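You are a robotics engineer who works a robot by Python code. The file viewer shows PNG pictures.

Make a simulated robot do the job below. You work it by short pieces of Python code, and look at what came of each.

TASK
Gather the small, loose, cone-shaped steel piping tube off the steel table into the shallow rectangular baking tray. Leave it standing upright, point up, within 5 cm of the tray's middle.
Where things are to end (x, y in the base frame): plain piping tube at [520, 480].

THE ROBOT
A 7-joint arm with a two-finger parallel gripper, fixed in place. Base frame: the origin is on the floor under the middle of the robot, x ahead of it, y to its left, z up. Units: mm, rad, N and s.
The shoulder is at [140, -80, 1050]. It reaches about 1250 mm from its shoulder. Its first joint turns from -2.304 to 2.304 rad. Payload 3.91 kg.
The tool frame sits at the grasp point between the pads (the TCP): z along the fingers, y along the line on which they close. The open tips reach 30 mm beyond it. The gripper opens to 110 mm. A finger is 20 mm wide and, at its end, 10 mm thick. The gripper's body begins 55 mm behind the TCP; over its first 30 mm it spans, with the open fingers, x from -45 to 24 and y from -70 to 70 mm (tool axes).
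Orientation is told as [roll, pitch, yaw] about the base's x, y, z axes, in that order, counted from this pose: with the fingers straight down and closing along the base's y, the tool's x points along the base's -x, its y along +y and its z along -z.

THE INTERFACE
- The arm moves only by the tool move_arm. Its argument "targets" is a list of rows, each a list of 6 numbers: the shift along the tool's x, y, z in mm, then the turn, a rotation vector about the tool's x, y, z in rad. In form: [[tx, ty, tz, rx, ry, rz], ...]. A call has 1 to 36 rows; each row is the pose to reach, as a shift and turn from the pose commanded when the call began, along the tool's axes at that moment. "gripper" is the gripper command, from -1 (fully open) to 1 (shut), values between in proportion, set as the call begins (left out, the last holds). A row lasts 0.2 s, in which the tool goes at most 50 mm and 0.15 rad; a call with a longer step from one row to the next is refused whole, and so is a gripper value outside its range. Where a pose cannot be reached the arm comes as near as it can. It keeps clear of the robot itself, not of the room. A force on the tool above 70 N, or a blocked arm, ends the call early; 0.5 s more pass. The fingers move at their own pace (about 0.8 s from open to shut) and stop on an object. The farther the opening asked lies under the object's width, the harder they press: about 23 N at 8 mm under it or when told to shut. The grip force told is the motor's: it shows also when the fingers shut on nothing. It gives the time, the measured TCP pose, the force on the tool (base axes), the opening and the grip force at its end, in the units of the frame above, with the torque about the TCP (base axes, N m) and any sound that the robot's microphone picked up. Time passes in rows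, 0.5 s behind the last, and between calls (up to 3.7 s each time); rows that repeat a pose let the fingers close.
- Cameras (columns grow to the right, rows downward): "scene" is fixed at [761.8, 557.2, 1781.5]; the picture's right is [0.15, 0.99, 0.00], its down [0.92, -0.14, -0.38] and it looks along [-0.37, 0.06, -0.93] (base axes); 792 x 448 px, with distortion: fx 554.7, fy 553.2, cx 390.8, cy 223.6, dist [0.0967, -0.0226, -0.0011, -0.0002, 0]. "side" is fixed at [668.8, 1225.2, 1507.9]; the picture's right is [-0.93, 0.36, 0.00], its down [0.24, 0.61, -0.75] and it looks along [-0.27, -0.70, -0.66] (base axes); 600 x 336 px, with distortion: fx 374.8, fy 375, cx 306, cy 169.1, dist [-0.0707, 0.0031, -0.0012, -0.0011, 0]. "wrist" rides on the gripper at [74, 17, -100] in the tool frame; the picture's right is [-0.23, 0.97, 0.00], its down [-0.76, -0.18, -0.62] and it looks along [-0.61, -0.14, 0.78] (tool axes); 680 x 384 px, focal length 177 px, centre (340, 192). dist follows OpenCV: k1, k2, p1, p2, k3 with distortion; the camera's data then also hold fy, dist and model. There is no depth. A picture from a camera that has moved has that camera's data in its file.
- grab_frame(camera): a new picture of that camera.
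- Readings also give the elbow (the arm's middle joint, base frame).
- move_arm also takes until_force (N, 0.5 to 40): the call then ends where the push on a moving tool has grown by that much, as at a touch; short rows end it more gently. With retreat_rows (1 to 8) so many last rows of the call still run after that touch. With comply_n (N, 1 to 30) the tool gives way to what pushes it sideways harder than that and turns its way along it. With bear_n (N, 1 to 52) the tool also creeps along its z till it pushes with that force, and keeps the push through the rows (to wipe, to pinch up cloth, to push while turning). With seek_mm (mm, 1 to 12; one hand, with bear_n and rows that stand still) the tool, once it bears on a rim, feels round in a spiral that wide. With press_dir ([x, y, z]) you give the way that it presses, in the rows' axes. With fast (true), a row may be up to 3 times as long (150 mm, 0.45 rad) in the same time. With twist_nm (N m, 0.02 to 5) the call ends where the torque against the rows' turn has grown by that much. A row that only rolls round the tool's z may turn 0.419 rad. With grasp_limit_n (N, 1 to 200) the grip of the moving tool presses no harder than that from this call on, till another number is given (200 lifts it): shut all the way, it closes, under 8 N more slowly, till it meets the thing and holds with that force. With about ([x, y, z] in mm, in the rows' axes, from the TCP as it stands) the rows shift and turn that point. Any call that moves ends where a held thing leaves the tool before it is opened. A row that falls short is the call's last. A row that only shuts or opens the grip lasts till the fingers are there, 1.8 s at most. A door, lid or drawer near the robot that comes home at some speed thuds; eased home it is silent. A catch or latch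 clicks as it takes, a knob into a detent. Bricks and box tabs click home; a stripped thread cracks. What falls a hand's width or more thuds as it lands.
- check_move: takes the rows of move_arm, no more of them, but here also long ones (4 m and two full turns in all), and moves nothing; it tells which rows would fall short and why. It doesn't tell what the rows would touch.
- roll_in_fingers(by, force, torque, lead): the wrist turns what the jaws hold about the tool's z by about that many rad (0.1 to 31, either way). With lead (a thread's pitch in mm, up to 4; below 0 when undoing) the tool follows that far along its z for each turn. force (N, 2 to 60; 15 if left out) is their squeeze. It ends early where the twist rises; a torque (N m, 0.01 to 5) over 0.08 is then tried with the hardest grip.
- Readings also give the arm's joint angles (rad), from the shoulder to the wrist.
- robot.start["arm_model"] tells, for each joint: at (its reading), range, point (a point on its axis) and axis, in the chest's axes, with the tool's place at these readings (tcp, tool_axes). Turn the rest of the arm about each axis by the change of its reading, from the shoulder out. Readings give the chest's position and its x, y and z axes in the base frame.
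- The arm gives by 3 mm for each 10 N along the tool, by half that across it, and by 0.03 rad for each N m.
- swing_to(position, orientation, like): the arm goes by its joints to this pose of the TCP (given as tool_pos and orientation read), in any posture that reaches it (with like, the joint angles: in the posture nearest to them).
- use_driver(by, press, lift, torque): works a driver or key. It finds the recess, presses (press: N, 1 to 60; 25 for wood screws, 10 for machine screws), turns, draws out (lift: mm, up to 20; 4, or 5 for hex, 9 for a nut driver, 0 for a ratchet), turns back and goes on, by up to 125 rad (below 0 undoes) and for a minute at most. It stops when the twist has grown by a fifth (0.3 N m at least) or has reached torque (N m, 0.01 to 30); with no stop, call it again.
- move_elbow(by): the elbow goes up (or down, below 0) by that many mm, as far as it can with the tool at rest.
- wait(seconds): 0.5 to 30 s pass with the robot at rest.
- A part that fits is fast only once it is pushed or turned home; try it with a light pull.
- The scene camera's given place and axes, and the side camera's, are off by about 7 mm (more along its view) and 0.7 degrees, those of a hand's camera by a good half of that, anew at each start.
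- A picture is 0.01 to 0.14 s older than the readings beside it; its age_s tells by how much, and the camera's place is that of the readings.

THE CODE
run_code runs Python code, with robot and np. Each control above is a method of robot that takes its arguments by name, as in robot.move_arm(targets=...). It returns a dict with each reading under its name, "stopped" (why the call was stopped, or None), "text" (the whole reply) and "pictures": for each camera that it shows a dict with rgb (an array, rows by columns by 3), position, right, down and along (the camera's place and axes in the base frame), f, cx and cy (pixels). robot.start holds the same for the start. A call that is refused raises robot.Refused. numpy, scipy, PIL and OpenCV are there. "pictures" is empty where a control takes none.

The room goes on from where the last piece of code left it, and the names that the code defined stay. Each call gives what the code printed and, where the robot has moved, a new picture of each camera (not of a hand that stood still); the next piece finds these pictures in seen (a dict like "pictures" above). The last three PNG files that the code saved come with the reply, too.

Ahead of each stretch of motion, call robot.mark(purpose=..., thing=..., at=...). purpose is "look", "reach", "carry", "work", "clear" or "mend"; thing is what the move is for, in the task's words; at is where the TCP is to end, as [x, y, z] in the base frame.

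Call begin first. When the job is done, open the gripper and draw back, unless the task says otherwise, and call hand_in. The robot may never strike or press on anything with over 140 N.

Request:
begin()

```text
The code runs in /workdir/runs/start0.
time: 0.0
tool_pos: [197.3, 646.2, 1085.4]
orientation: [0.0, -0.001, 0.0]
ft_force: [-0.7, 0.2, -0.4]
moment: [0.0, 0.02, 0.05]
width: 110.1
grasp_force: 0.0
joint angles: [-1.408, 0.463, 0.11, 1.662, -0.058, 1.019, 1.538]
elbow: [183.7, 199.2, 1514.2]
chest position: [140.5, 0.7, 1049.5]
chest axes: [[1.0, 0.0004, 0.0], [-0.0004, 1.0, 0.0], [0.0, 0.0, 1.0]]
at 0 s; pictures: scene, wrist, side
```

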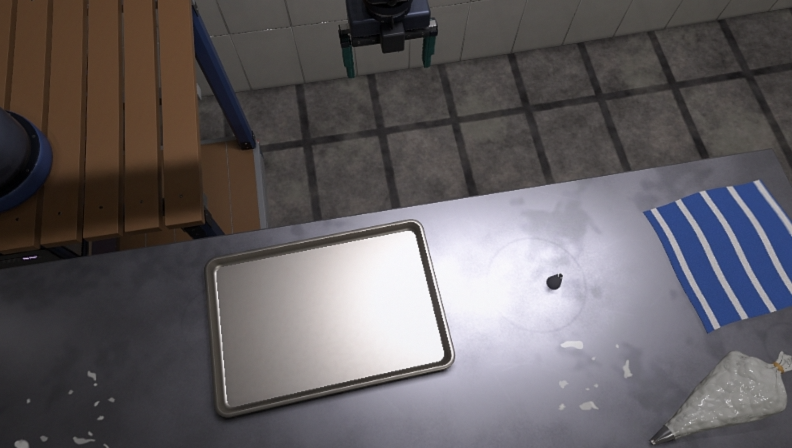

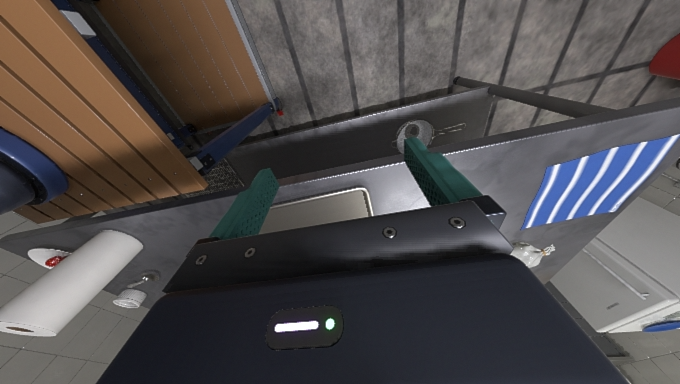

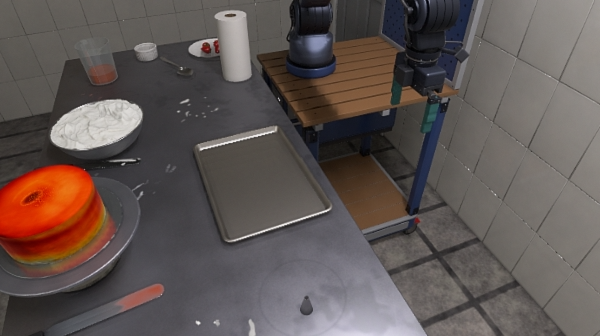

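```python
from PIL import Image
import cv2, json
print(robot.start.keys())
for k,v in robot.start['pictures'].items():
    print(k,{a:b for a,b in v.items() if a!='rgb'})
print(robot.start['arm_model'])
P=robot.start['pictures']
def crop(p,x0,y0,x1,y1,s,name):
    im=Image.fromarray(p['rgb'][y0:y1,x0:x1]).resize(((x1-x0)*s,(y1-y0)*s),Image.BICUBIC); im.save(name)
crop(P['scene'],525,255,585,305,14,'a.png')
crop(P['side'],280,280,335,330,14,'b.png')
crop(P['scene'],0,0,792,448,2,'c.png')
```

```text
dict_keys(['stopped', 'text', 'time', 'tool_pos', 'orientation', 'ft_force', 'moment', 'width', 'grasp_force', 'joint angles', 'elbow', 'chest position', 'chest axes', 'pictures', 'arm_model'])
scene {'position': array([ 761.8,  557.2, 1781.5]), 'right': array([0.1518, 0.9884, 0.    ]), 'down': array([ 0.9154, -0.1406, -0.3772]), 'along': array([-0.3728,  0.0573, -0.9261]), 'f': 554.7, 'cx': 390.8, 'cy': 223.6, 'fy': 553.2, 'dist': array([ 0.0967, -0.0226, -0.0011, -0.0002,  0.    ]), 'model': 'radial', 'age_s': 0.111}
wrist {'position': array([ 124.4,  662.6, 1185.5]), 'right': array([ 0.2256,  0.9742, -0.001 ]), 'down': array([ 0.762 , -0.1758,  0.6232]), 'along': array([ 0.607 , -0.1413, -0.782 ]), 'f': 176.9, 'cx': 340.0, 'cy': 192.0, 'age_s': 0.118}
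side {'position': array([ 668.8, 1225.2, 1507.9]), 'right': array([-0.9328,  0.3605,  0.    ]), 'down': array([ 0.2369,  0.613 , -0.7537]), 'along': array([-0.2717, -0.703 , -0.6572]), 'f': 374.8, 'cx': 306.0, 'cy': 169.1, 'fy': 375.0, 'dist': array([-0.0707,  0.0031, -0.0012, -0.0011,  0.    ]), 'model': 'radial', 'age_s': 0.108}
{'at': [-1.40866, 0.46269, 0.11048, 1.66243, -0.05777, 1.0198, 1.53746], 'range': [[-2.25147, 2.25147], [-1.46608, 2.05949], [-2.56563, 2.56563], [0.03491, 2.56563], [-2.86234, 2.86234], [-2.00713, 2.00713], [-3.00197, 3.00197]], 'point': [[0.0, -80.0, -169.8], [0.0, -80.0, 0.2], [11.7, -8.6, 145.4], [40.5, 198.0, 464.4], [48.3, 357.3, 418.6], [57.9, 646.3, 240.9], [57.9, 646.3, 170.9]], 'axis': [[0.0, 0.0, -1.0], [-0.9869, 0.1615, 0.0], [0.0721, 0.4404, 0.8949], [-0.9968, 0.0631, 0.0492], [0.0281, 0.8515, -0.5235], [-0.9995, 0.0329, -0.0001], [0.0001, 0.0, -1.0]], 'slides': [False, False, False, False, False, False, False], 'tcp': [57.9, 646.3, 35.9], 'tool_axes': [[-1.0, -0.0004, -0.0001], [-0.0004, 1.0, 0.0], [0.0001, 0.0, -1.0]]}
at 0 s; pictures: a.png, b.png, c.png
```

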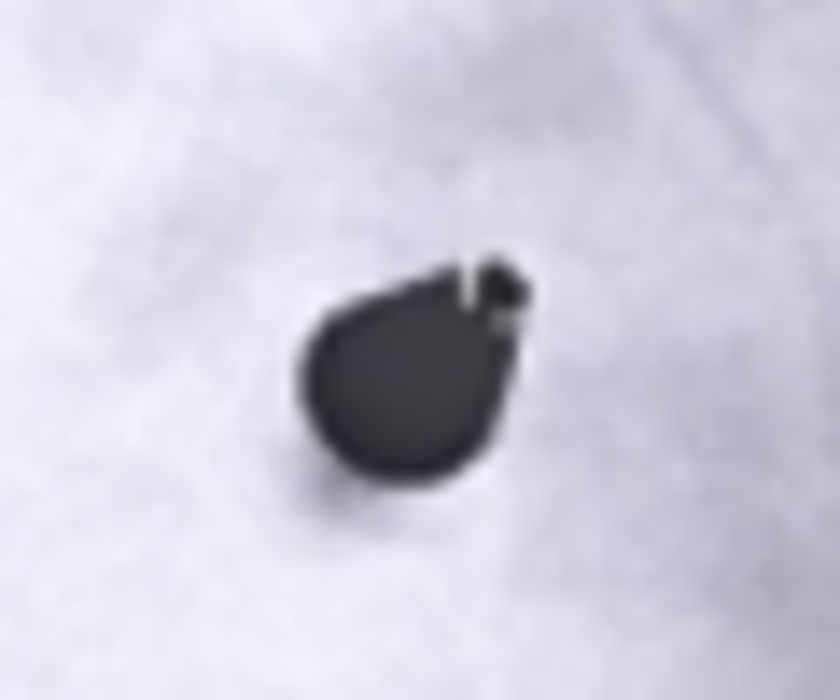

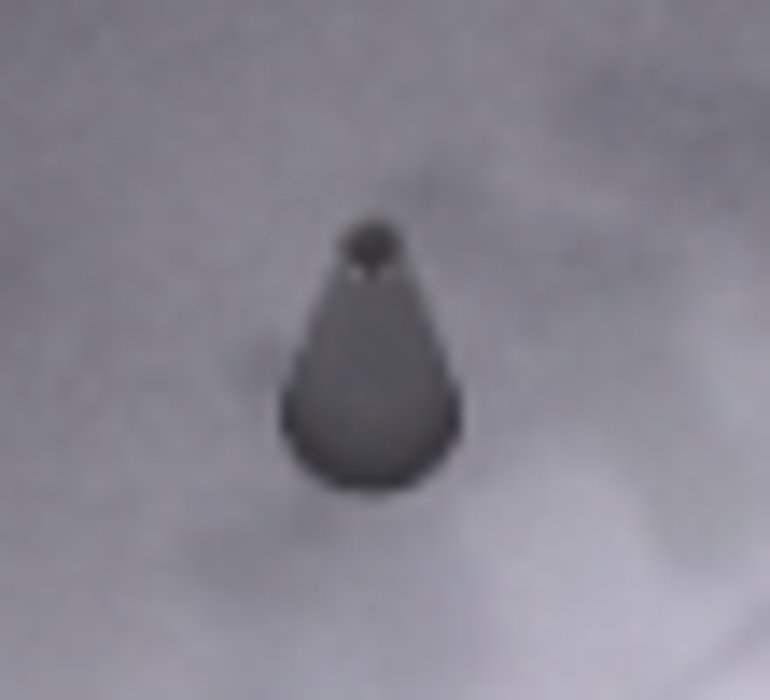

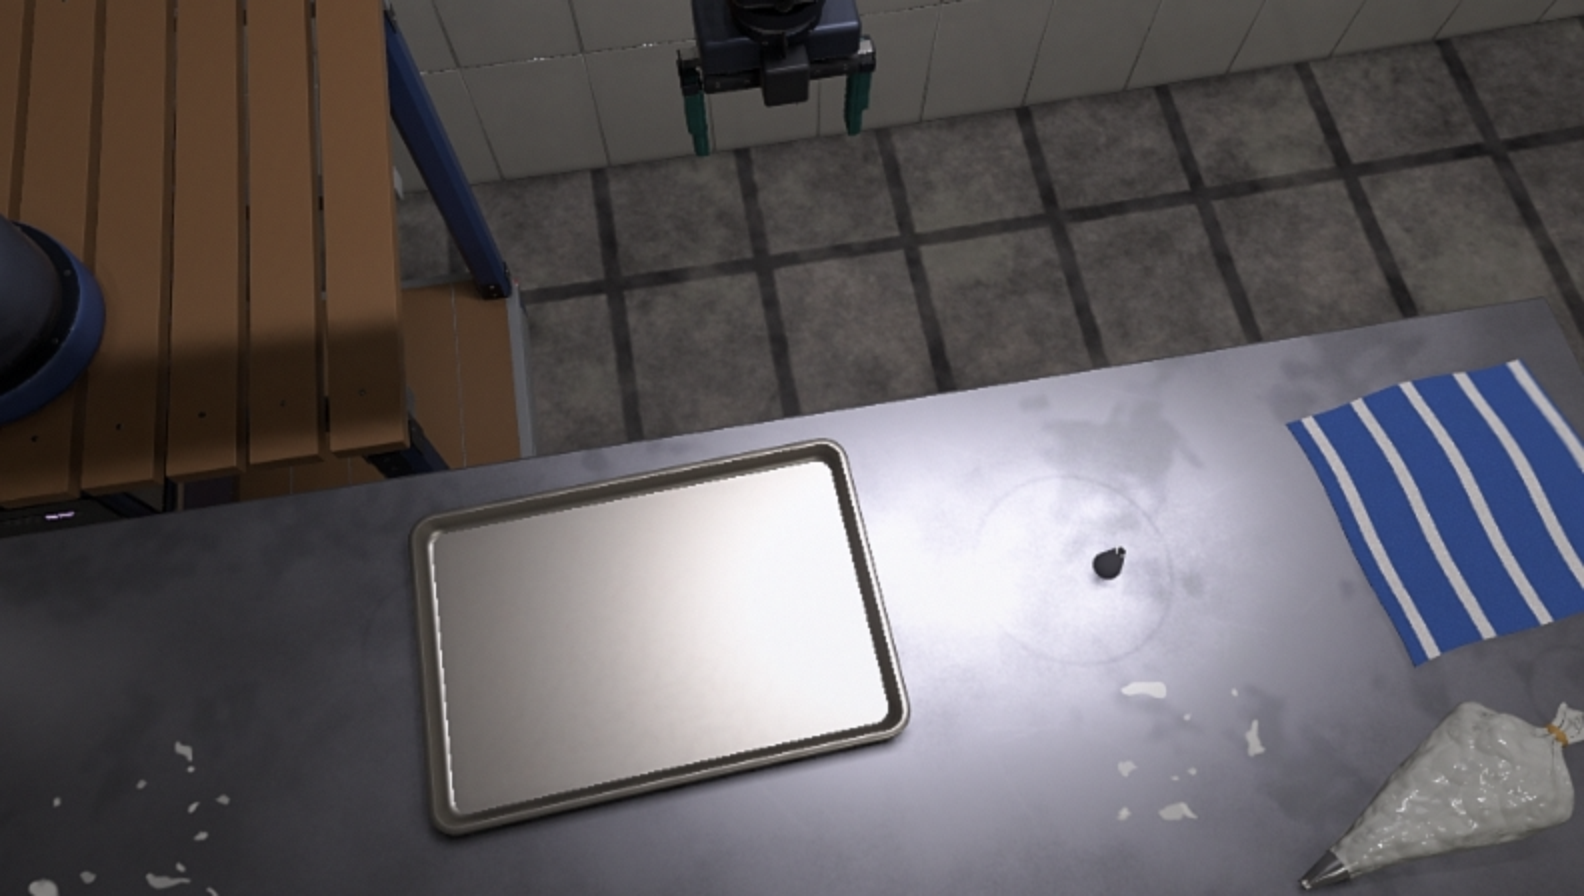

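```python
def ray(p,u,v):
    K=np.array([[p['f'],0,p['cx']],[0,p.get('fy',p['f']),p['cy']],[0,0,1]])
    d=np.array(p.get('dist',np.zeros(5)),float)
    x,y=cv2.undistortPoints(np.array([[[u,v]]],float),K,d)[0,0]
    r=x*p['right']+y*p['down']+p['along']
    return np.array(p['position'],float), r/np.linalg.norm(r)
def proj(p,X):
    X=np.atleast_2d(X)-p['position']
    R=np.array([p['right'],p['down'],p['along']])
    K=np.array([[p['f'],0,p['cx']],[0,p.get('fy',p['f']),p['cy']],[0,0,1]])
    return cv2.projectPoints((X@R.T).astype(float),np.zeros(3),np.zeros(3),K,np.array(p.get('dist',np.zeros(5)),float))[0][:,0]
def tri(rs):
    A=np.zeros((3,3));b=np.zeros(3)
    for o,d in rs:
        M=np.eye(3)-np.outer(d,d);A+=M;b+=M@o
    X=np.linalg.solve(A,b)
    return X,[round(float(np.linalg.norm(np.cross(X-o,d))),1) for o,d in rs]
def onz(p,u,v,z):
    o,d=ray(p,u,v);return o+d*(z-o[2])/d[2]
S,D=P['scene'],P['side']
sb=(525+403/14-.5,255+385/14-.5); st=(525+497/14-.5,255+288/14-.5)
db=(280+371/14-.5,280+412/14-.5); dt=(280+371/14-.5,280+244/14-.5)
print('base',tri([ray(S,*sb),ray(D,*db)]))
print('tip',tri([ray(S,*st),ray(D,*dt)]))
crop(S,190,205,470,430,4,'a.png')
crop(D,180,115,345,255,7,'b.png')
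crop(D,370,0,480,145,7,'c.png')
```

```text
base (array([534.09276283, 883.23596447, 826.26539349]), [2.5, 2.5])
tip (array([534.16479522, 882.53017996, 870.17196636]), [2.2, 2.2])
at 0 s; pictures: a.png, b.png, c.png
```

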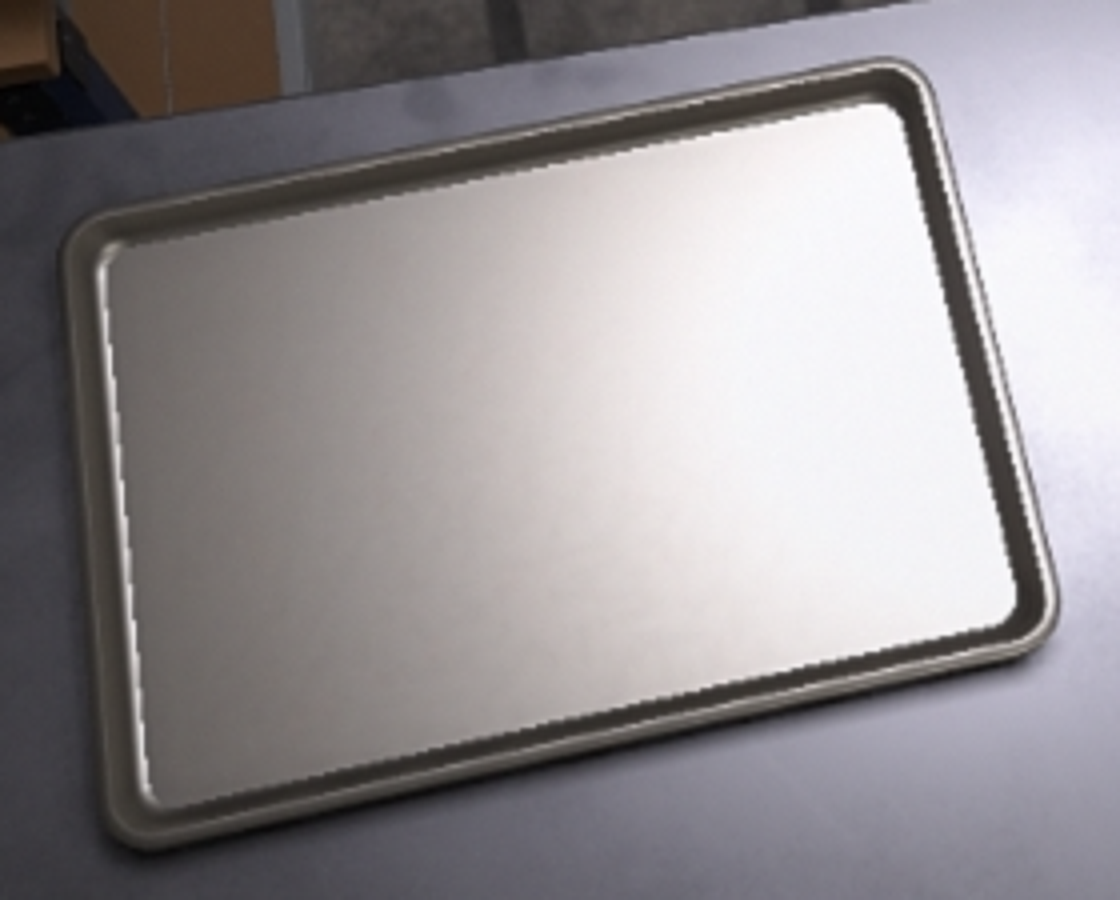

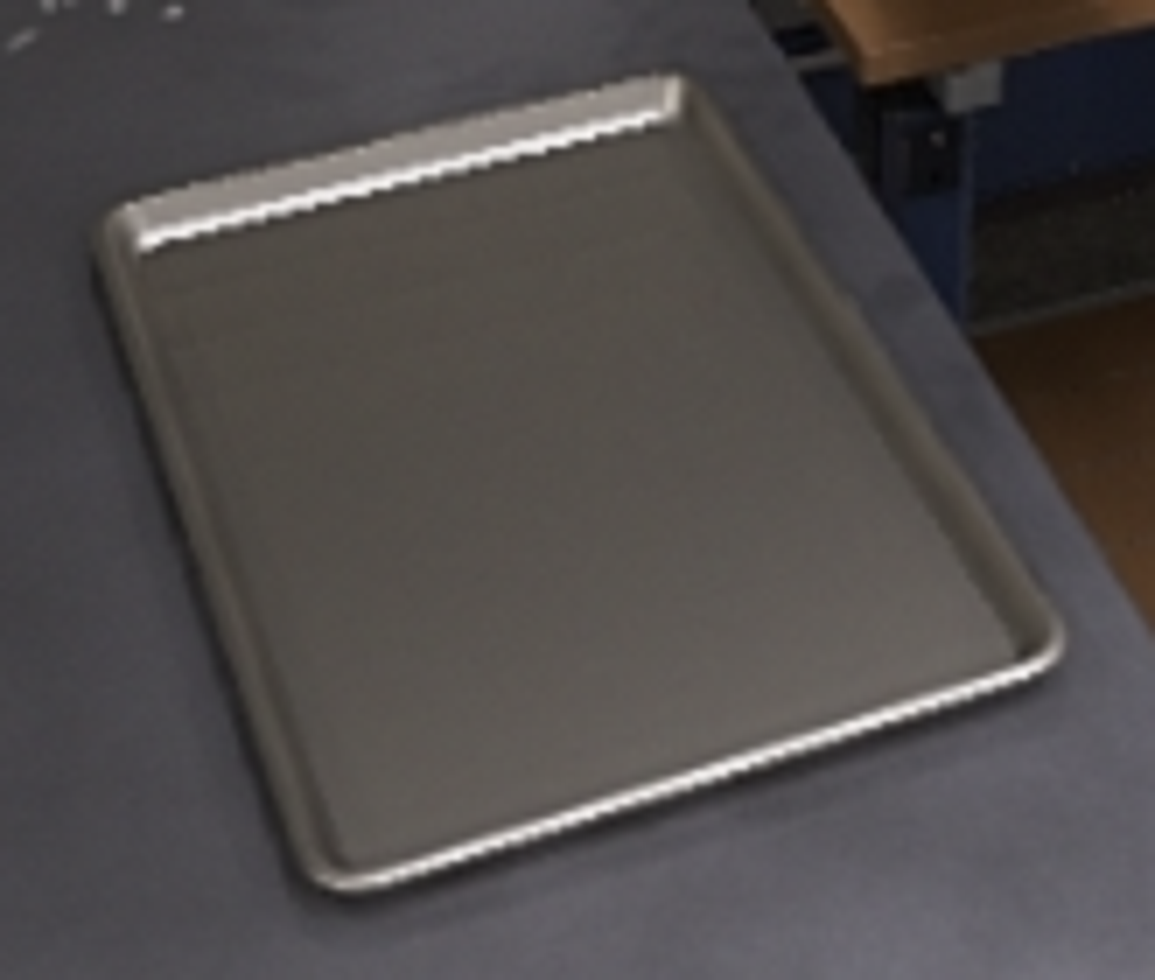

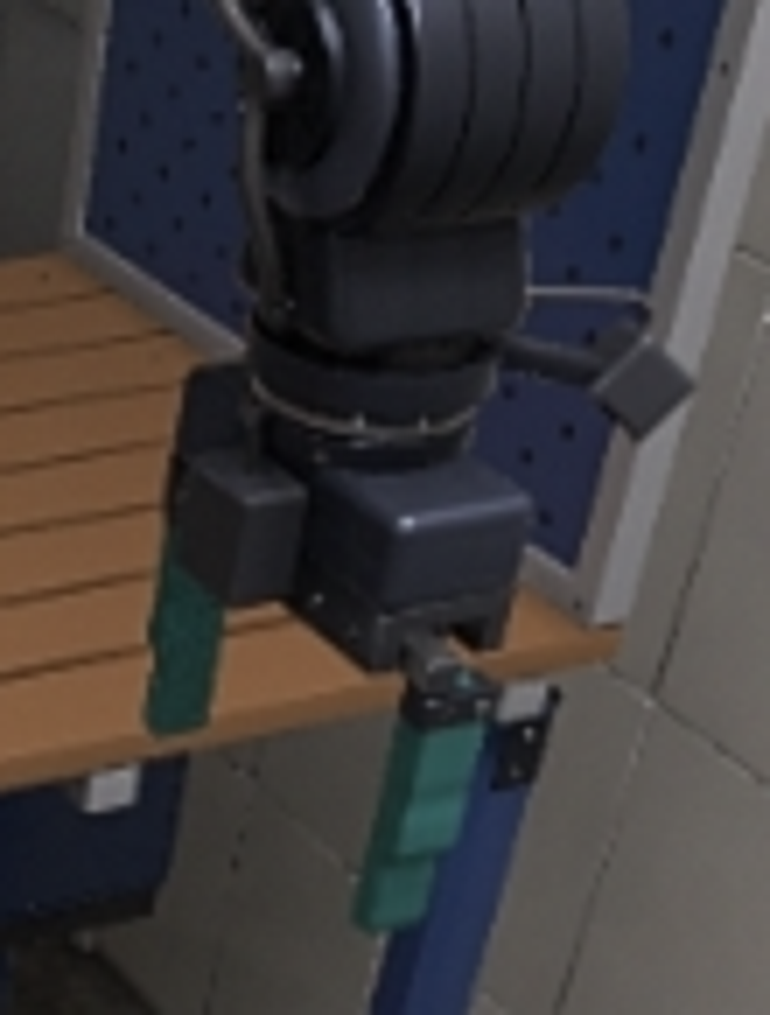

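```python
cs=[(70,232),(918,66),(1055,635),(120,843)]
cd=[(682,76),(1064,655),(325,886),(98,222)]
C=[]
for a,b in zip(cs,cd):
    X,e=tri([ray(S,190+a[0]/4-.5,205+a[1]/4-.5),ray(D,180+b[0]/7-.5,115+b[1]/7-.5)]);print(X.round(1),e);C.append(X)
print(np.mean(C,0))
t=np.array(robot.start['tool_pos'])
for s in (-1,1):
    X=t+[0,s*60,-30]
    print(X,proj(S,X),proj(D,X),proj(P['wrist'],X))
def mark(p,pts,x0,y0,x1,y1,s,name):
    im=np.array(Image.fromarray(p['rgb'][y0:y1,x0:x1]).resize(((x1-x0)*s,(y1-y0)*s),Image.BICUBIC))
    for u,v in proj(p,np.array(pts,float)):
        cv2.circle(im,(int((u-x0+.5)*s),int((v-y0+.5)*s)),2,(255,0,0),-1)
    Image.fromarray(im).save(name)
pts=[t+[dx,s*dy,-30] for dx in(-10,10) for s in(-1,1) for dy in(55,65)]
mark(S,pts,330,20,450,95,9,'a.png');mark(D,pts,380,70,450,145,12,'b.png');mark(P['wrist'],pts,200,120,500,250,4,'c.png')
print('dia',203/14/554.7*((np.array([534,883,826])-S['position'])@S['along']), 182/14/375*((np.array([534,883,826])-D['position'])@D['along']))
```

```text
[404.5 283.4 839.2] [2.2, 2.2]
[386.3 667.3 840.4] [0.6, 0.6]
[646.9 678.8 845.6] [0.8, 0.8]
[664.9 298.2 840.8] [1.2, 1.2]
[525.66152337 481.9265557  841.46852866]
[ 197.3  586.2 1055.4] [[354.72764995  67.81424145]] [[395.12370842  99.90972058]] [[274.72467806 178.35044063]]
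[ 197.3  706.2 1055.4] [[429.46769965  58.29748498]] [[424.77574844 127.27544707]] [[414.70761737 150.00612167]]
dia 25.83913932756445 25.144996586666668
at 0 s; pictures: a.png, b.png, c.png
```

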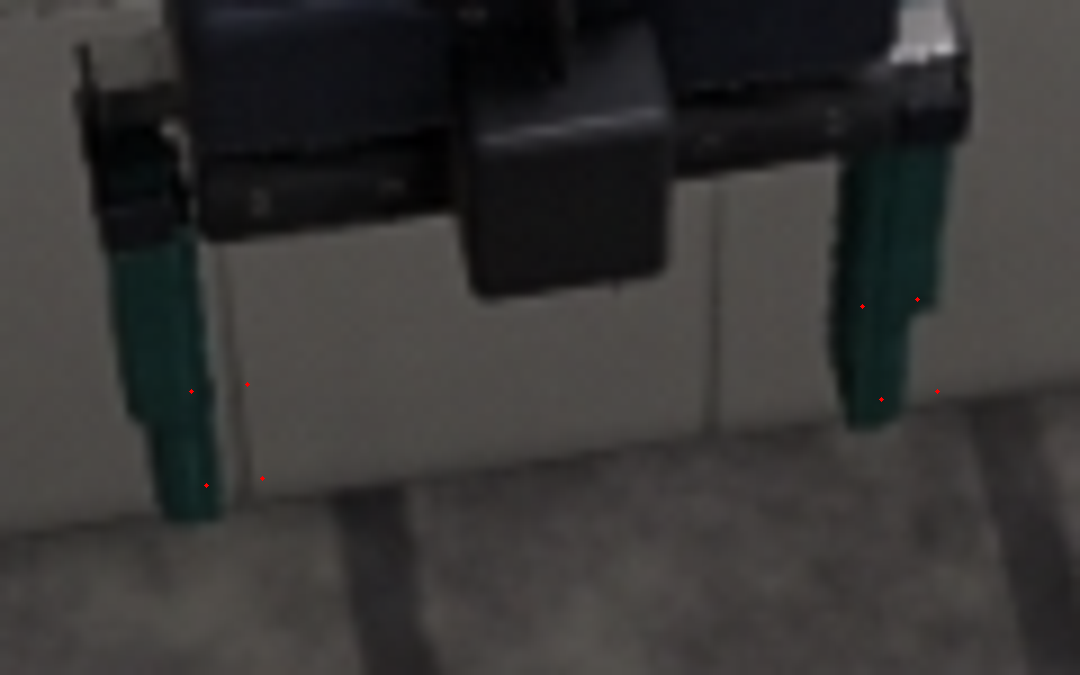

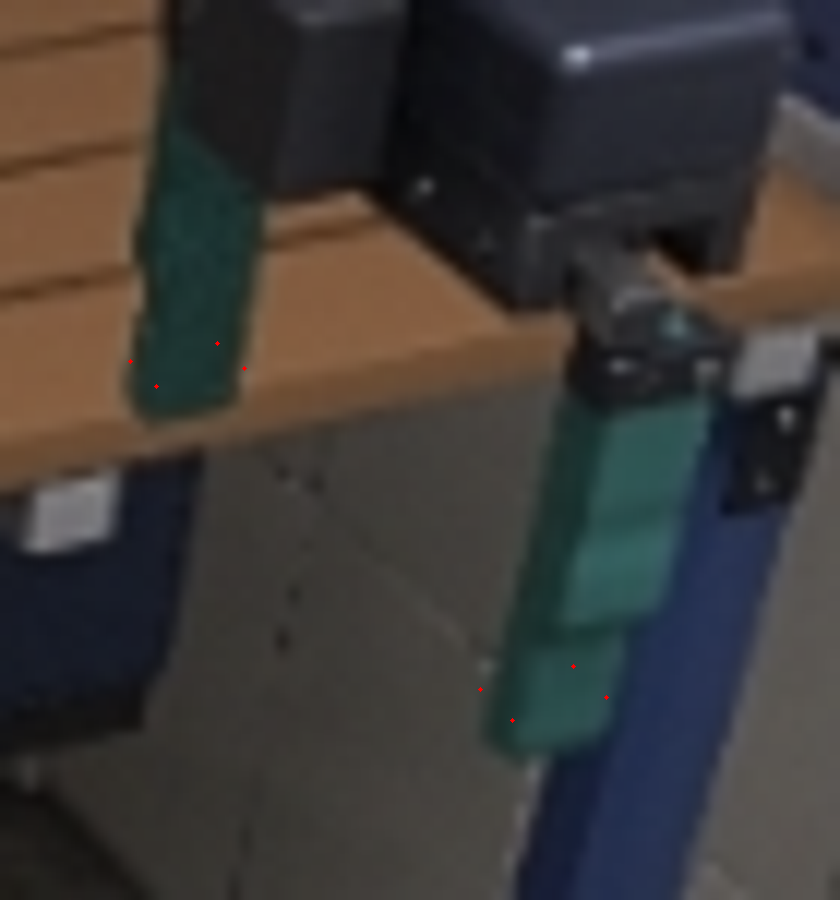

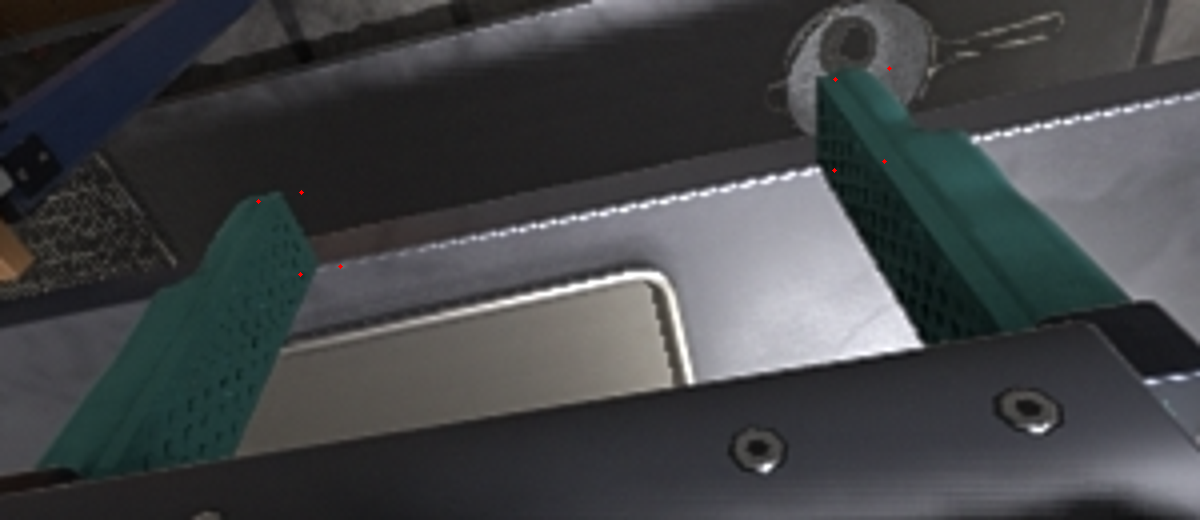

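```python
from scipy.spatial.transform import Rotation as Rot
R0=np.diag([-1.,1,-1])
def Rof(rpy): return Rot.from_euler('xyz',rpy).as_matrix()@R0
cmdp=np.array(robot.start['tool_pos'],float); cmdR=Rof(robot.start['orientation'])
def rows(poses):
    return [list(map(float,np.r_[cmdR.T@(p-cmdp),Rot.from_matrix(cmdR.T@R).as_rotvec()])) for p,R in poses]
def slerp(Ra,Rb,s): return Ra@Rot.from_rotvec(s*Rot.from_matrix(Ra.T@Rb).as_rotvec()).as_matrix()
def bez(pts,s):
    pts=[np.array(p,float) for p in pts]
    while len(pts)>1: pts=[a*(1-s)+b*s for a,b in zip(pts,pts[1:])]
    return pts[0]
def ease(n,a=0.25):
    t=(np.arange(n)+.5)/n; v=np.minimum(1,np.minimum(t,1-t)/a); return np.cumsum(v)/v.sum()
def path(ctrl,Rb,n):
    ss=np.linspace(0,1,400); Q=np.array([bez([cmdp]+list(ctrl),s) for s in ss])
    L=np.r_[0,np.cumsum(np.linalg.norm(np.diff(Q,axis=0),axis=1))]
    return [(np.array([np.interp(s*L[-1],L,Q[:,i]) for i in range(3)]),slerp(cmdR,Rb,s)) for s in ease(n)]
def steps(r):
    r=np.vstack([np.zeros(6),r]);d=np.diff(r,axis=0);return np.linalg.norm(d[:,:3],axis=1).max(),np.linalg.norm(d[:,3:],axis=1).max()
for pit in (0,-0.2,-0.26):
    Rg=Rof([0,pit,1.15]); tip=np.array([535,880,830.]); g=tip-30*Rg[:,2]
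    print(pit,robot.check_move(targets=rows([(g-70*Rg[:,2],Rg),(g,Rg),(g+[0,0,60],Rg),(np.array([520,470,920.]),Rg)]))['text'])
```

```text
0 every row is in reach
-0.2 every row is in reach
-0.26 every row is in reach
at 0 s; pictures: scene, wrist, side
```

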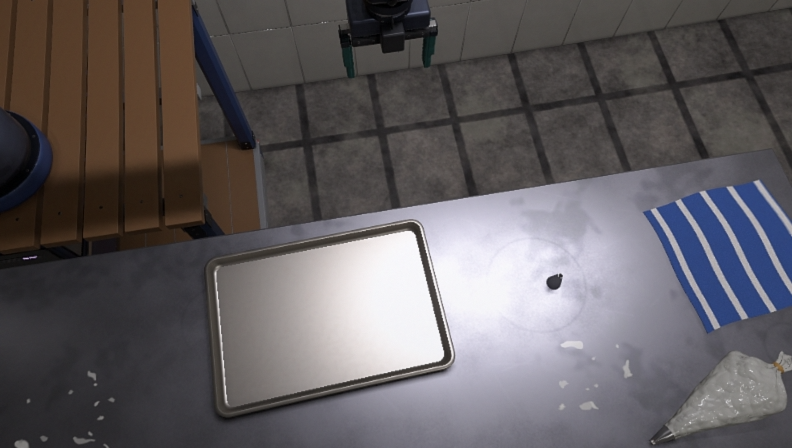

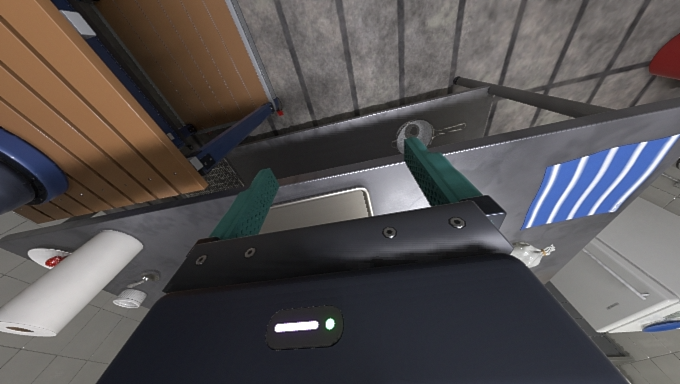

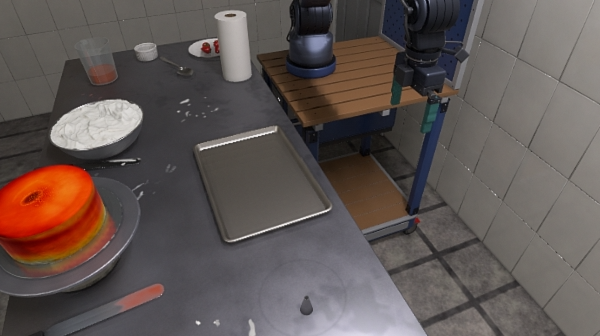

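```python
Rg=Rof([0,-0.2,1.15]); tip=np.array([535,880,830.]); g=tip-30*Rg[:,2]
pre=g-70*Rg[:,2]
ps=path([pre-110*Rg[:,2],pre],Rg,15)
r=rows(ps);print(steps(r),pre)
def go(ps,**k):
    global cmdp,cmdR
    res=robot.move_arm(targets=rows(ps),**k)
    cmdp,cmdR=np.array(ps[-1][0],float),ps[-1][1]
    print(res['text']);return res
robot.mark(purpose='reach',thing='piping tube',at=[float(v) for v in g])
r1=go(ps,gripper=-0.1)
```

```text
(np.float64(39.28540815637137), np.float64(0.10341796965450739)) [526.88460735 861.86617988 928.00665778]
time: 3.5
tool_pos: [524.8, 861.3, 929.6]
orientation: [0.0, -0.198, 1.15]
ft_force: [0.1, -0.8, -0.2]
moment: [0.03, 0.02, 0.02]
width: 60.6
grasp_force: 0.1
joint angles: [-1.065, 1.087, 0.293, 0.873, -0.312, 1.018, 0.169]
elbow: [371.5, 363.0, 1263.5]
joints allow a turn about the tool's z of: [3.142, -3.316]
chest position: [140.5, 0.7, 1049.5]
chest axes: [[1.0, 0.0004, -0.0001], [-0.0004, 1.0, -0.0001], [0.0001, 0.0001, 1.0]]
at 4 s; pictures: scene, wrist, side
```

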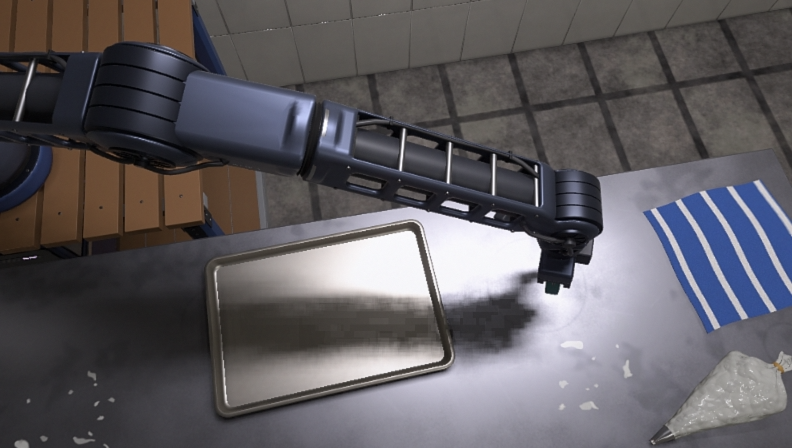

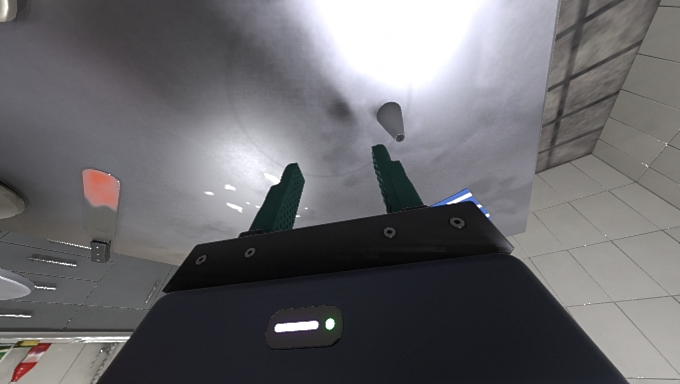

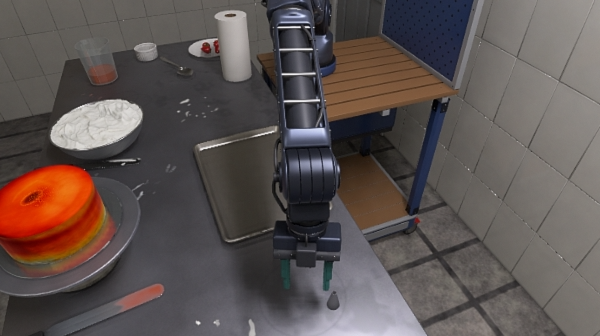

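```python
A={k:v for k,v in seen.items()}
f=robot.grab_frame(camera='wrist'); W=f['pictures']['wrist']; print(f['text'])
f2=robot.grab_frame(camera='side'); D2=f2['pictures']['side']
print({a:b for a,b in W.items() if a!='rgb'})
print({a:b for a,b in A['wrist'].items() if a!='rgb'})
def two(p,q,x0,y0,x1,y1,s,name):
    im=np.hstack([np.array(Image.fromarray(z['rgb'][y0:y1,x0:x1]).resize(((x1-x0)*s,(y1-y0)*s),Image.BICUBIC)) for z in (p,q)])
    Image.fromarray(im).save(name)
two(A['wrist'],W,360,90,420,170,10,'a.png')
two(A['side'],D2,275,250,355,325,9,'b.png')
two(D,D2,180,200,420,336,3,'c.png')
```

```text
taken
{'position': array([ 472.3,  785.2, 1011.2]), 'right': array([-0.7985,  0.6003,  0.0458]), 'down': array([0.4168, 0.4963, 0.7616]), 'along': array([ 0.4345,  0.6271, -0.6465]), 'f': 176.9, 'cx': 340.0, 'cy': 192.0, 'age_s': 0.101}
{'position': array([ 472.3,  785.2, 1011.2]), 'right': array([-0.7985,  0.6003,  0.0458]), 'down': array([0.4168, 0.4963, 0.7616]), 'along': array([ 0.4345,  0.6271, -0.6465]), 'f': 176.9, 'cx': 340.0, 'cy': 192.0, 'age_s': 0.101}
at 4 s; pictures: a.png, b.png, c.png
```

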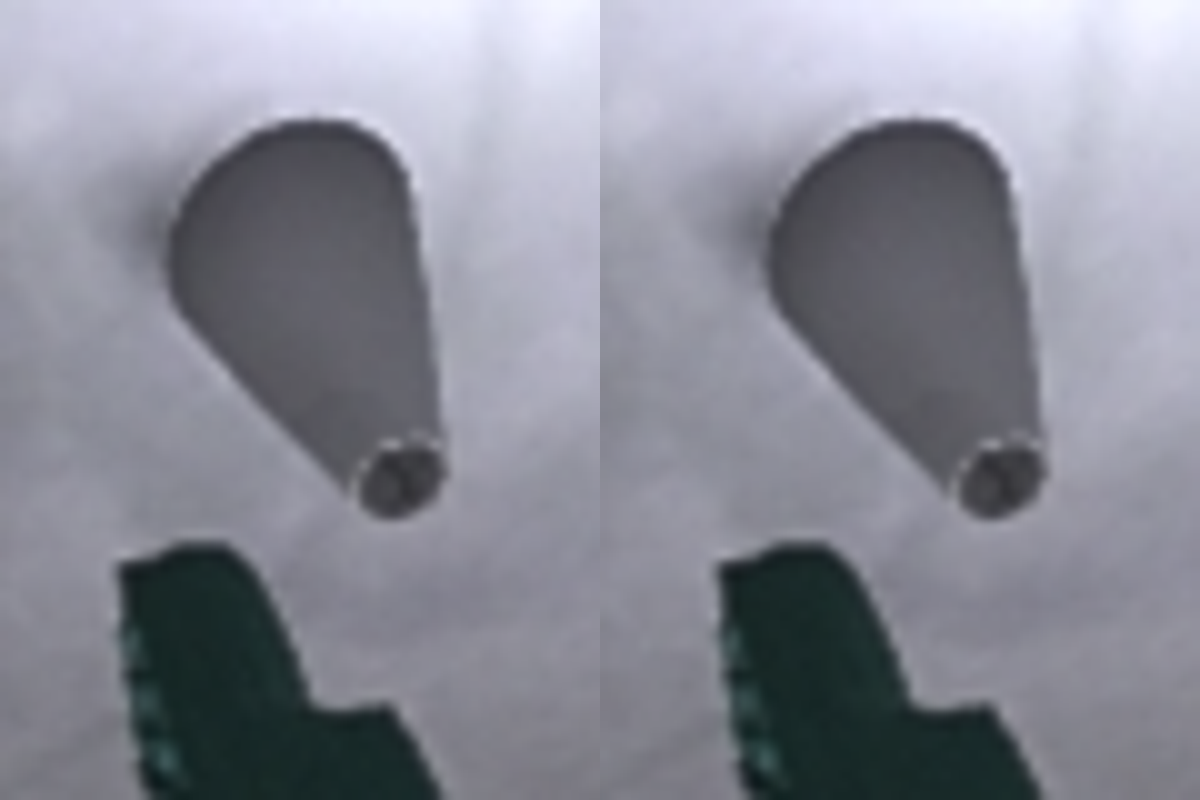

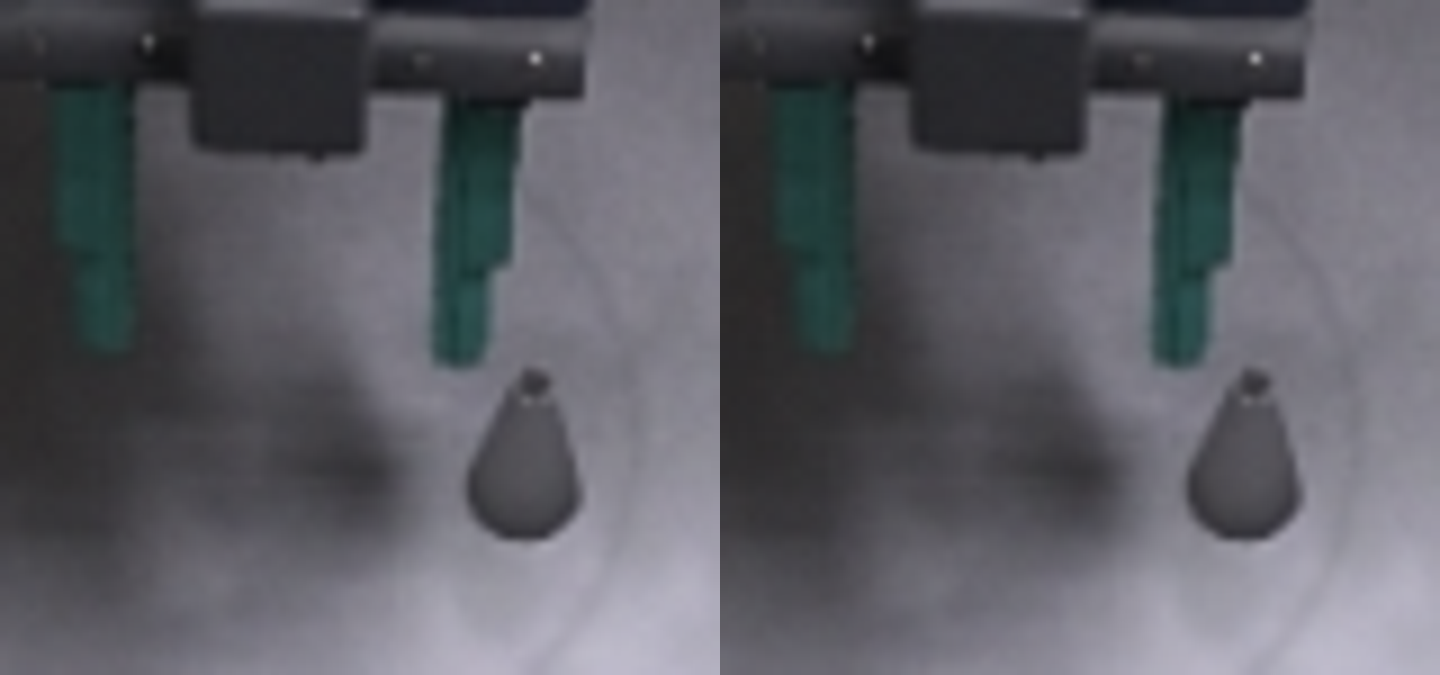

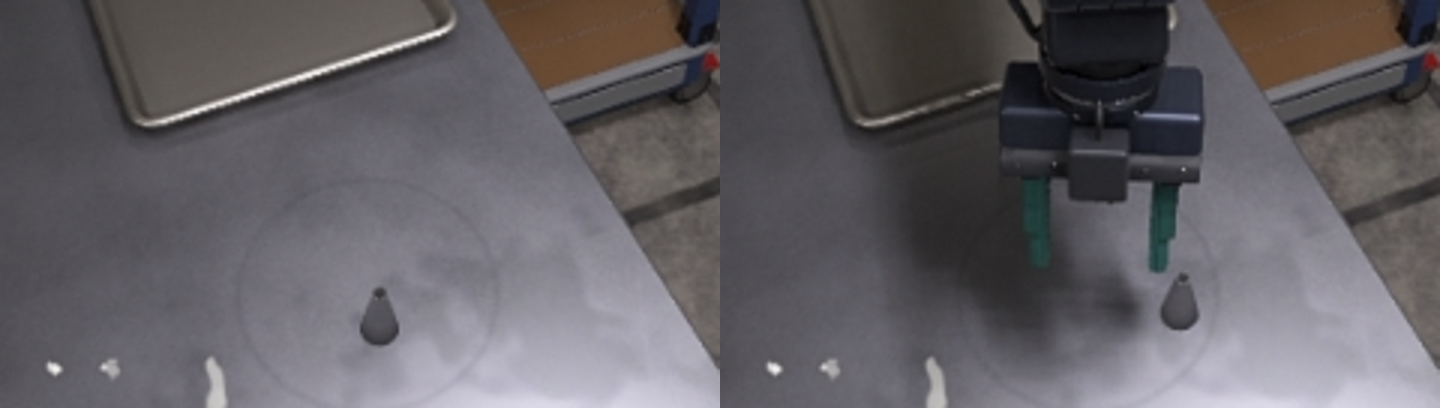

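```python
S2=robot.grab_frame(camera='scene')['pictures']['scene']
print(f.keys())
crop(W,265,130,415,210,8,'a.png')
crop(W,190,170,260,225,14,'b.png')
im1=Image.fromarray(S['rgb'][330:420,545:645]).resize((800,720),Image.BICUBIC)
im2=Image.fromarray(D['rgb'][276:336,185:265]).resize((960,720),Image.BICUBIC)
Image.fromarray(np.hstack([np.array(im1),np.array(im2)])).save('c.png')
wb=(360+290/10-.5,90+232/10-.5); wt=(360+400/10-.5,90+478/10-.5)
db2=(275+524/9-.5,250+487/9-.5); dt2=(275+534/9-.5,250+384/9-.5)
print(tri([ray(W,*wb),ray(D2,*db2)]),tri([ray(W,*wt),ray(D2,*dt2)]))
```

```text
dict_keys(['stopped', 'text', 'taken', 'pictures'])
(array([480.44141657, 892.49656944, 825.68724234]), [2.8, 2.8]) (array([481.02818254, 893.55400528, 870.87017206]), [2.9, 2.9])
at 4 s; pictures: a.png, b.png, c.png
```

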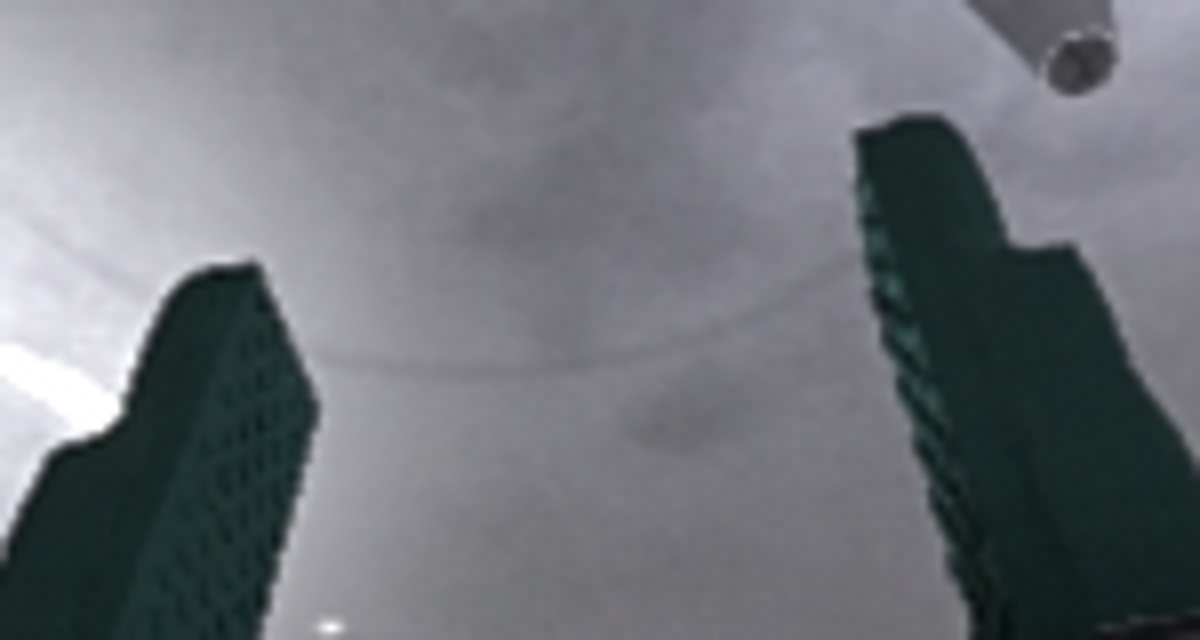

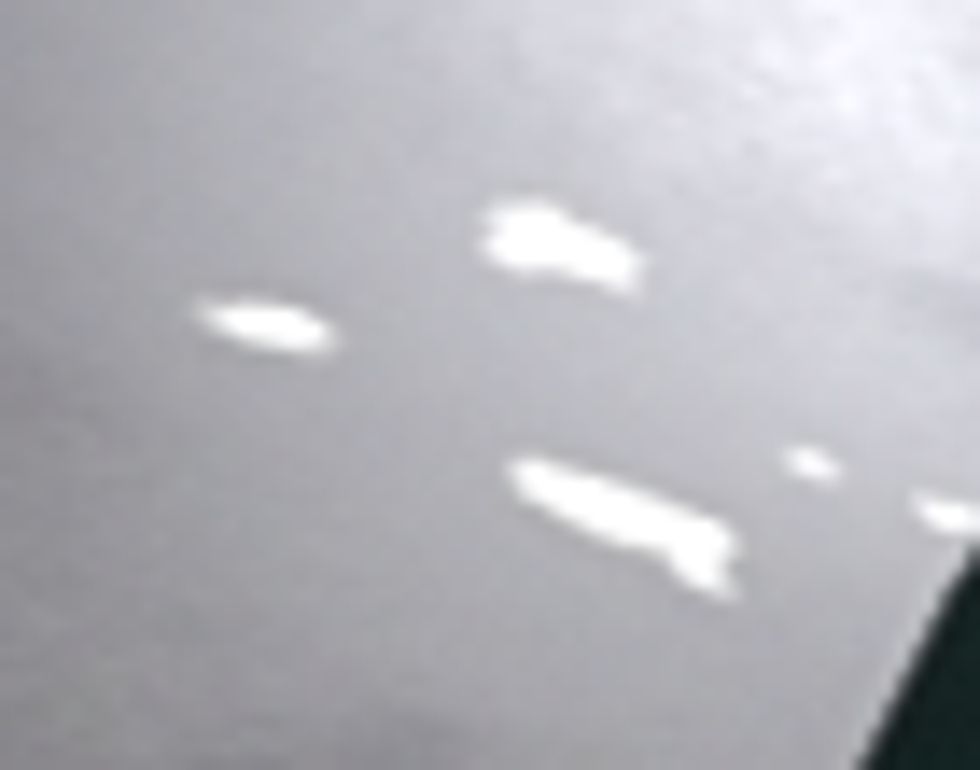

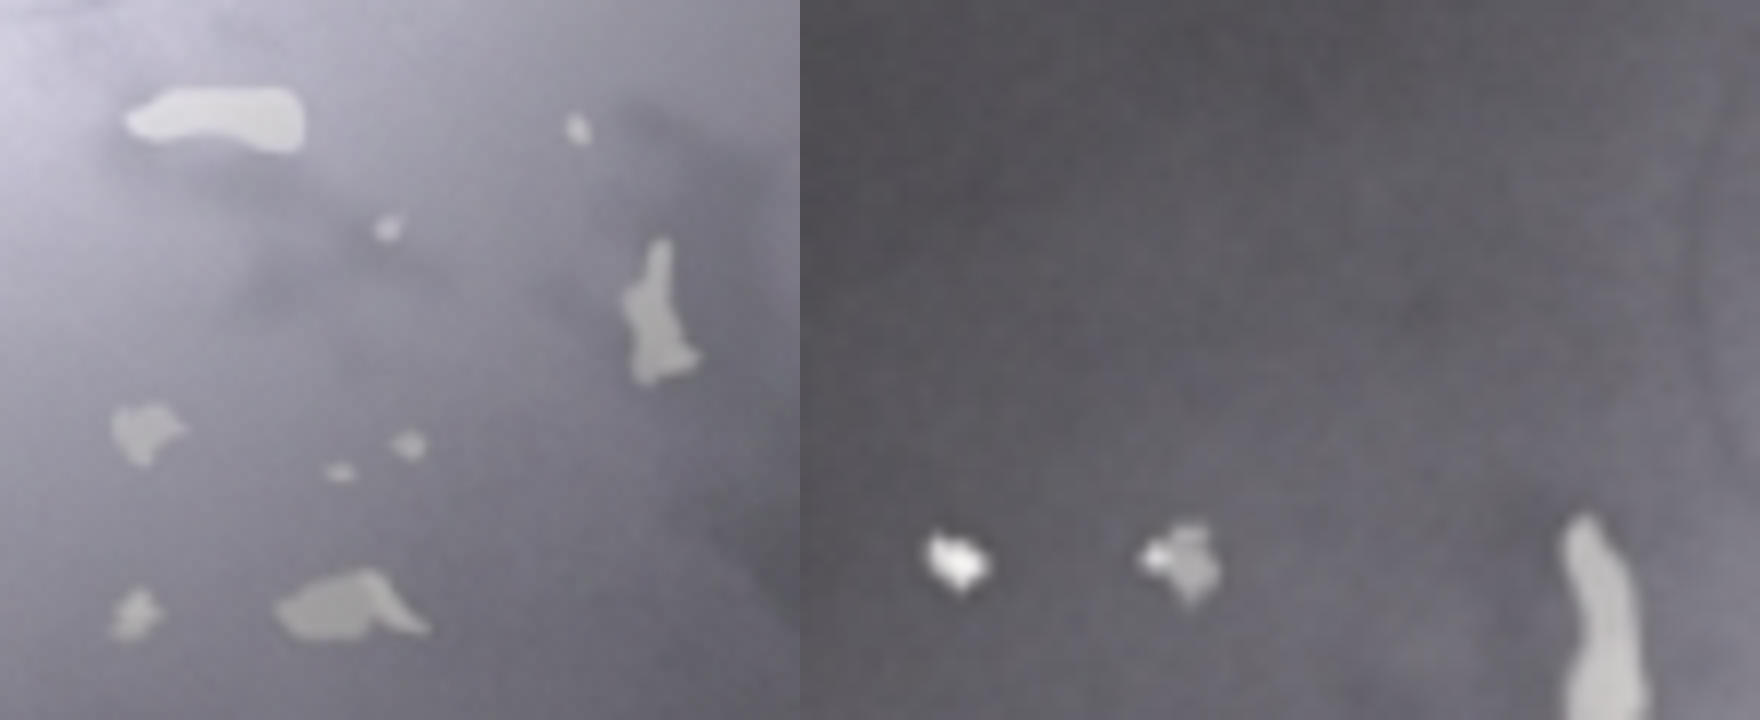

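```python
from scipy.optimize import least_squares
W0=P['wrist']; T0p=np.array(robot.start['tool_pos']); T0R=Rof(robot.start['orientation'])
def camR(p): return np.array([p['right'],p['down'],p['along']]).T
mR=T0R.T@camR(W0); mp=T0R.T@(W0['position']-T0p)
def toolof(w):
    R=Rot.from_matrix(camR(w)@mR.T).as_matrix(); return w['position']-R@mp,R
T1p,T1R=toolof(W); print(mp,T1p,Rot.from_matrix(T1R@R0).as_euler('xyz'))
def adj(p,x):
    R=camR(p); q=dict(p); q['position']=p['position']+R@x[:3]; R2=R@Rot.from_rotvec(x[3:6]).as_matrix()
    q['right'],q['down'],q['along']=R2.T; return q
def px(c,x0,y0,s): return np.array([x0+c[0]/s-.5,y0+c[1]/s-.5])
def circ_res(cam,pts,cx,cy,z,r):
    return [np.hypot(*(onz(cam,*q,z)[:2]-[cx,cy]))-r for q in pts]
rim=[px(c,360,90,10) for c in [(168,260),(200,175),(260,129),(320,118),(380,141),(406,185),(178,300)]]
def res(x,extra=None):
    s=adj(S,x[0:6]);d=adj(D,x[6:12]);w0=adj(W0,x[12:18]);w=adj(W,x[12:18])
    zt,h,rb=x[18:21];c0=x[21:23];c1=x[23:25];B=x[25:35].reshape(5,2);TC=x[35:43].reshape(4,2);zr=x[43];fx,fz=x[44:46]
    o=[]
    for i,k in((0,1),(6,1),(12,.6)):
        o+=list(x[i:i+3]/(np.array([5,5,8])*k))+list(x[i+3:i+6]/(0.009*k))
    o+=[(fx-10)/.7,(fz-30)/.7]
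    def ob(c,X,q,sg): o.extend((proj(c,np.array(X,float))[0]-q)/sg)
    t0=lambda v:T0p+T0R@np.array(v); t1=lambda v:T1p+T1R@np.array(v)
    ob(w,t1([fx,-30.3,fz]),px((256,262),265,130,8),.6);ob(w,t1([-fx,-30.3,fz]),px((320,405),265,130,8),.6);ob(w,t1([fx,30.3,fz]),px((853,131),265,130,8),.6)
    for v,c in(([fx,-55,fz],(278,193)),([-fx,-55,fz],(316,263)),([fx,55,fz],(818,77)),([-fx,55,fz],(818,165))): ob(w0,t0(v),px(c,200,120,4),.8)
    ob(d,t0([-fx,-55,fz]),px((150,420),380,70,12),.8);ob(d,t0([fx,-55,fz]),px((238,402),380,70,12),.8);ob(d,t0([-fx,55,fz]),px((482,735),380,70,12),.8)
    ob(d,t1([-fx,-35,fz]),px((107,352),275,250,9),.5);ob(d,t1([-fx,35,fz]),px((458,367),275,250,9),.5)
    ob(s,t0([-fx,-60,fz]),px((192,522),330,20,9),.6);ob(s,t0([-fx,60,fz]),px((873,428),330,20,9),.6)
    ob(s,[*c0,zt],sb,.4);ob(s,[*c0,zt+h],st,.4);ob(d,[*c0,zt],db,.4);ob(d,[*c0,zt+h],dt,.4)
    ob(d,[*c1,zt],db2,.4);ob(d,[*c1,zt+h],dt2,.4);ob(w,[*c1,zt+h],px((398,477),360,90,10),.4)
    o+=list(np.array(circ_res(w,rim,*c1,zt,rb))/.5)
    for b,(a1,a2,a3) in zip(B,[((145,432),(385,562),(555,245)),((137,615),(157,562),(268,326)),((340,472),None,(812,464)),((345,610),None,(625,520)),((125,122),(785,515),None)]):
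        ob(s,[*b,zt],px(a1,545,330,8),.5)
        if a2: ob(d,[*b,zt],px(a2,185,276,12),.5)
        if a3: ob(w,[*b,zt],px(a3,190,170,14),.7)
    for c,a,b in zip(TC,cs,cd):
        ob(s,[*c,zr],px(a,190,205,4),1.2);ob(d,[*c,zr],px(b,180,115,7),1.2)
    ob(w0,[*TC[1],zr],px((665,275),200,120,4),1.2)
    if extra: extra(x,o,ob)
    return np.array(o)
B0=[onz(S,*px(a,545,330,8),826)[:2] for a in[(145,432),(137,615),(340,472),(345,610),(125,122)]]
x0=np.r_[np.zeros(18),826,44,12.5,534,883,481,893,np.ravel(B0),np.ravel([c[:2] for c in C]),841,10,30]
sol=least_squares(res,x0,x_scale='jac');x=sol.x
sd=np.sqrt(np.diag(np.linalg.inv(sol.jac.T@sol.jac)))
np.set_printoptions(suppress=True,precision=3,linewidth=150)
print(sol.cost*2,len(sol.fun),np.abs(sol.fun).max());print(x[:18].reshape(3,6));print('zt,h,rb,c0,c1',x[18:25],sd[18:25]);print('tray',x[35:43].reshape(4,2).mean(0),x[43:])
```

```text
[  72.79986357   16.4        -100.17284994] [524.44432254 861.8767201  927.50394142] [ 0.00210443 -0.20055336  1.1490709 ]
34.65676412522041 111 2.384189202756261
[[ 2.496 -2.626  4.509  0.006  0.001  0.013]
 [ 1.722 -4.207  8.099  0.004  0.003 -0.006]
 [ 4.097 -0.033  3.758 -0.001  0.    -0.001]]
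zt,h,rb,c0,c1 [838.869  42.123  11.586 529.993 880.894 476.449 889.588] [1.13  0.718 0.262 0.666 0.664 0.372 0.56 ]
tray [519.757 486.438] [854.49    9.297  30.006]
at 4 s; pictures: none, as the robot has not moved
```

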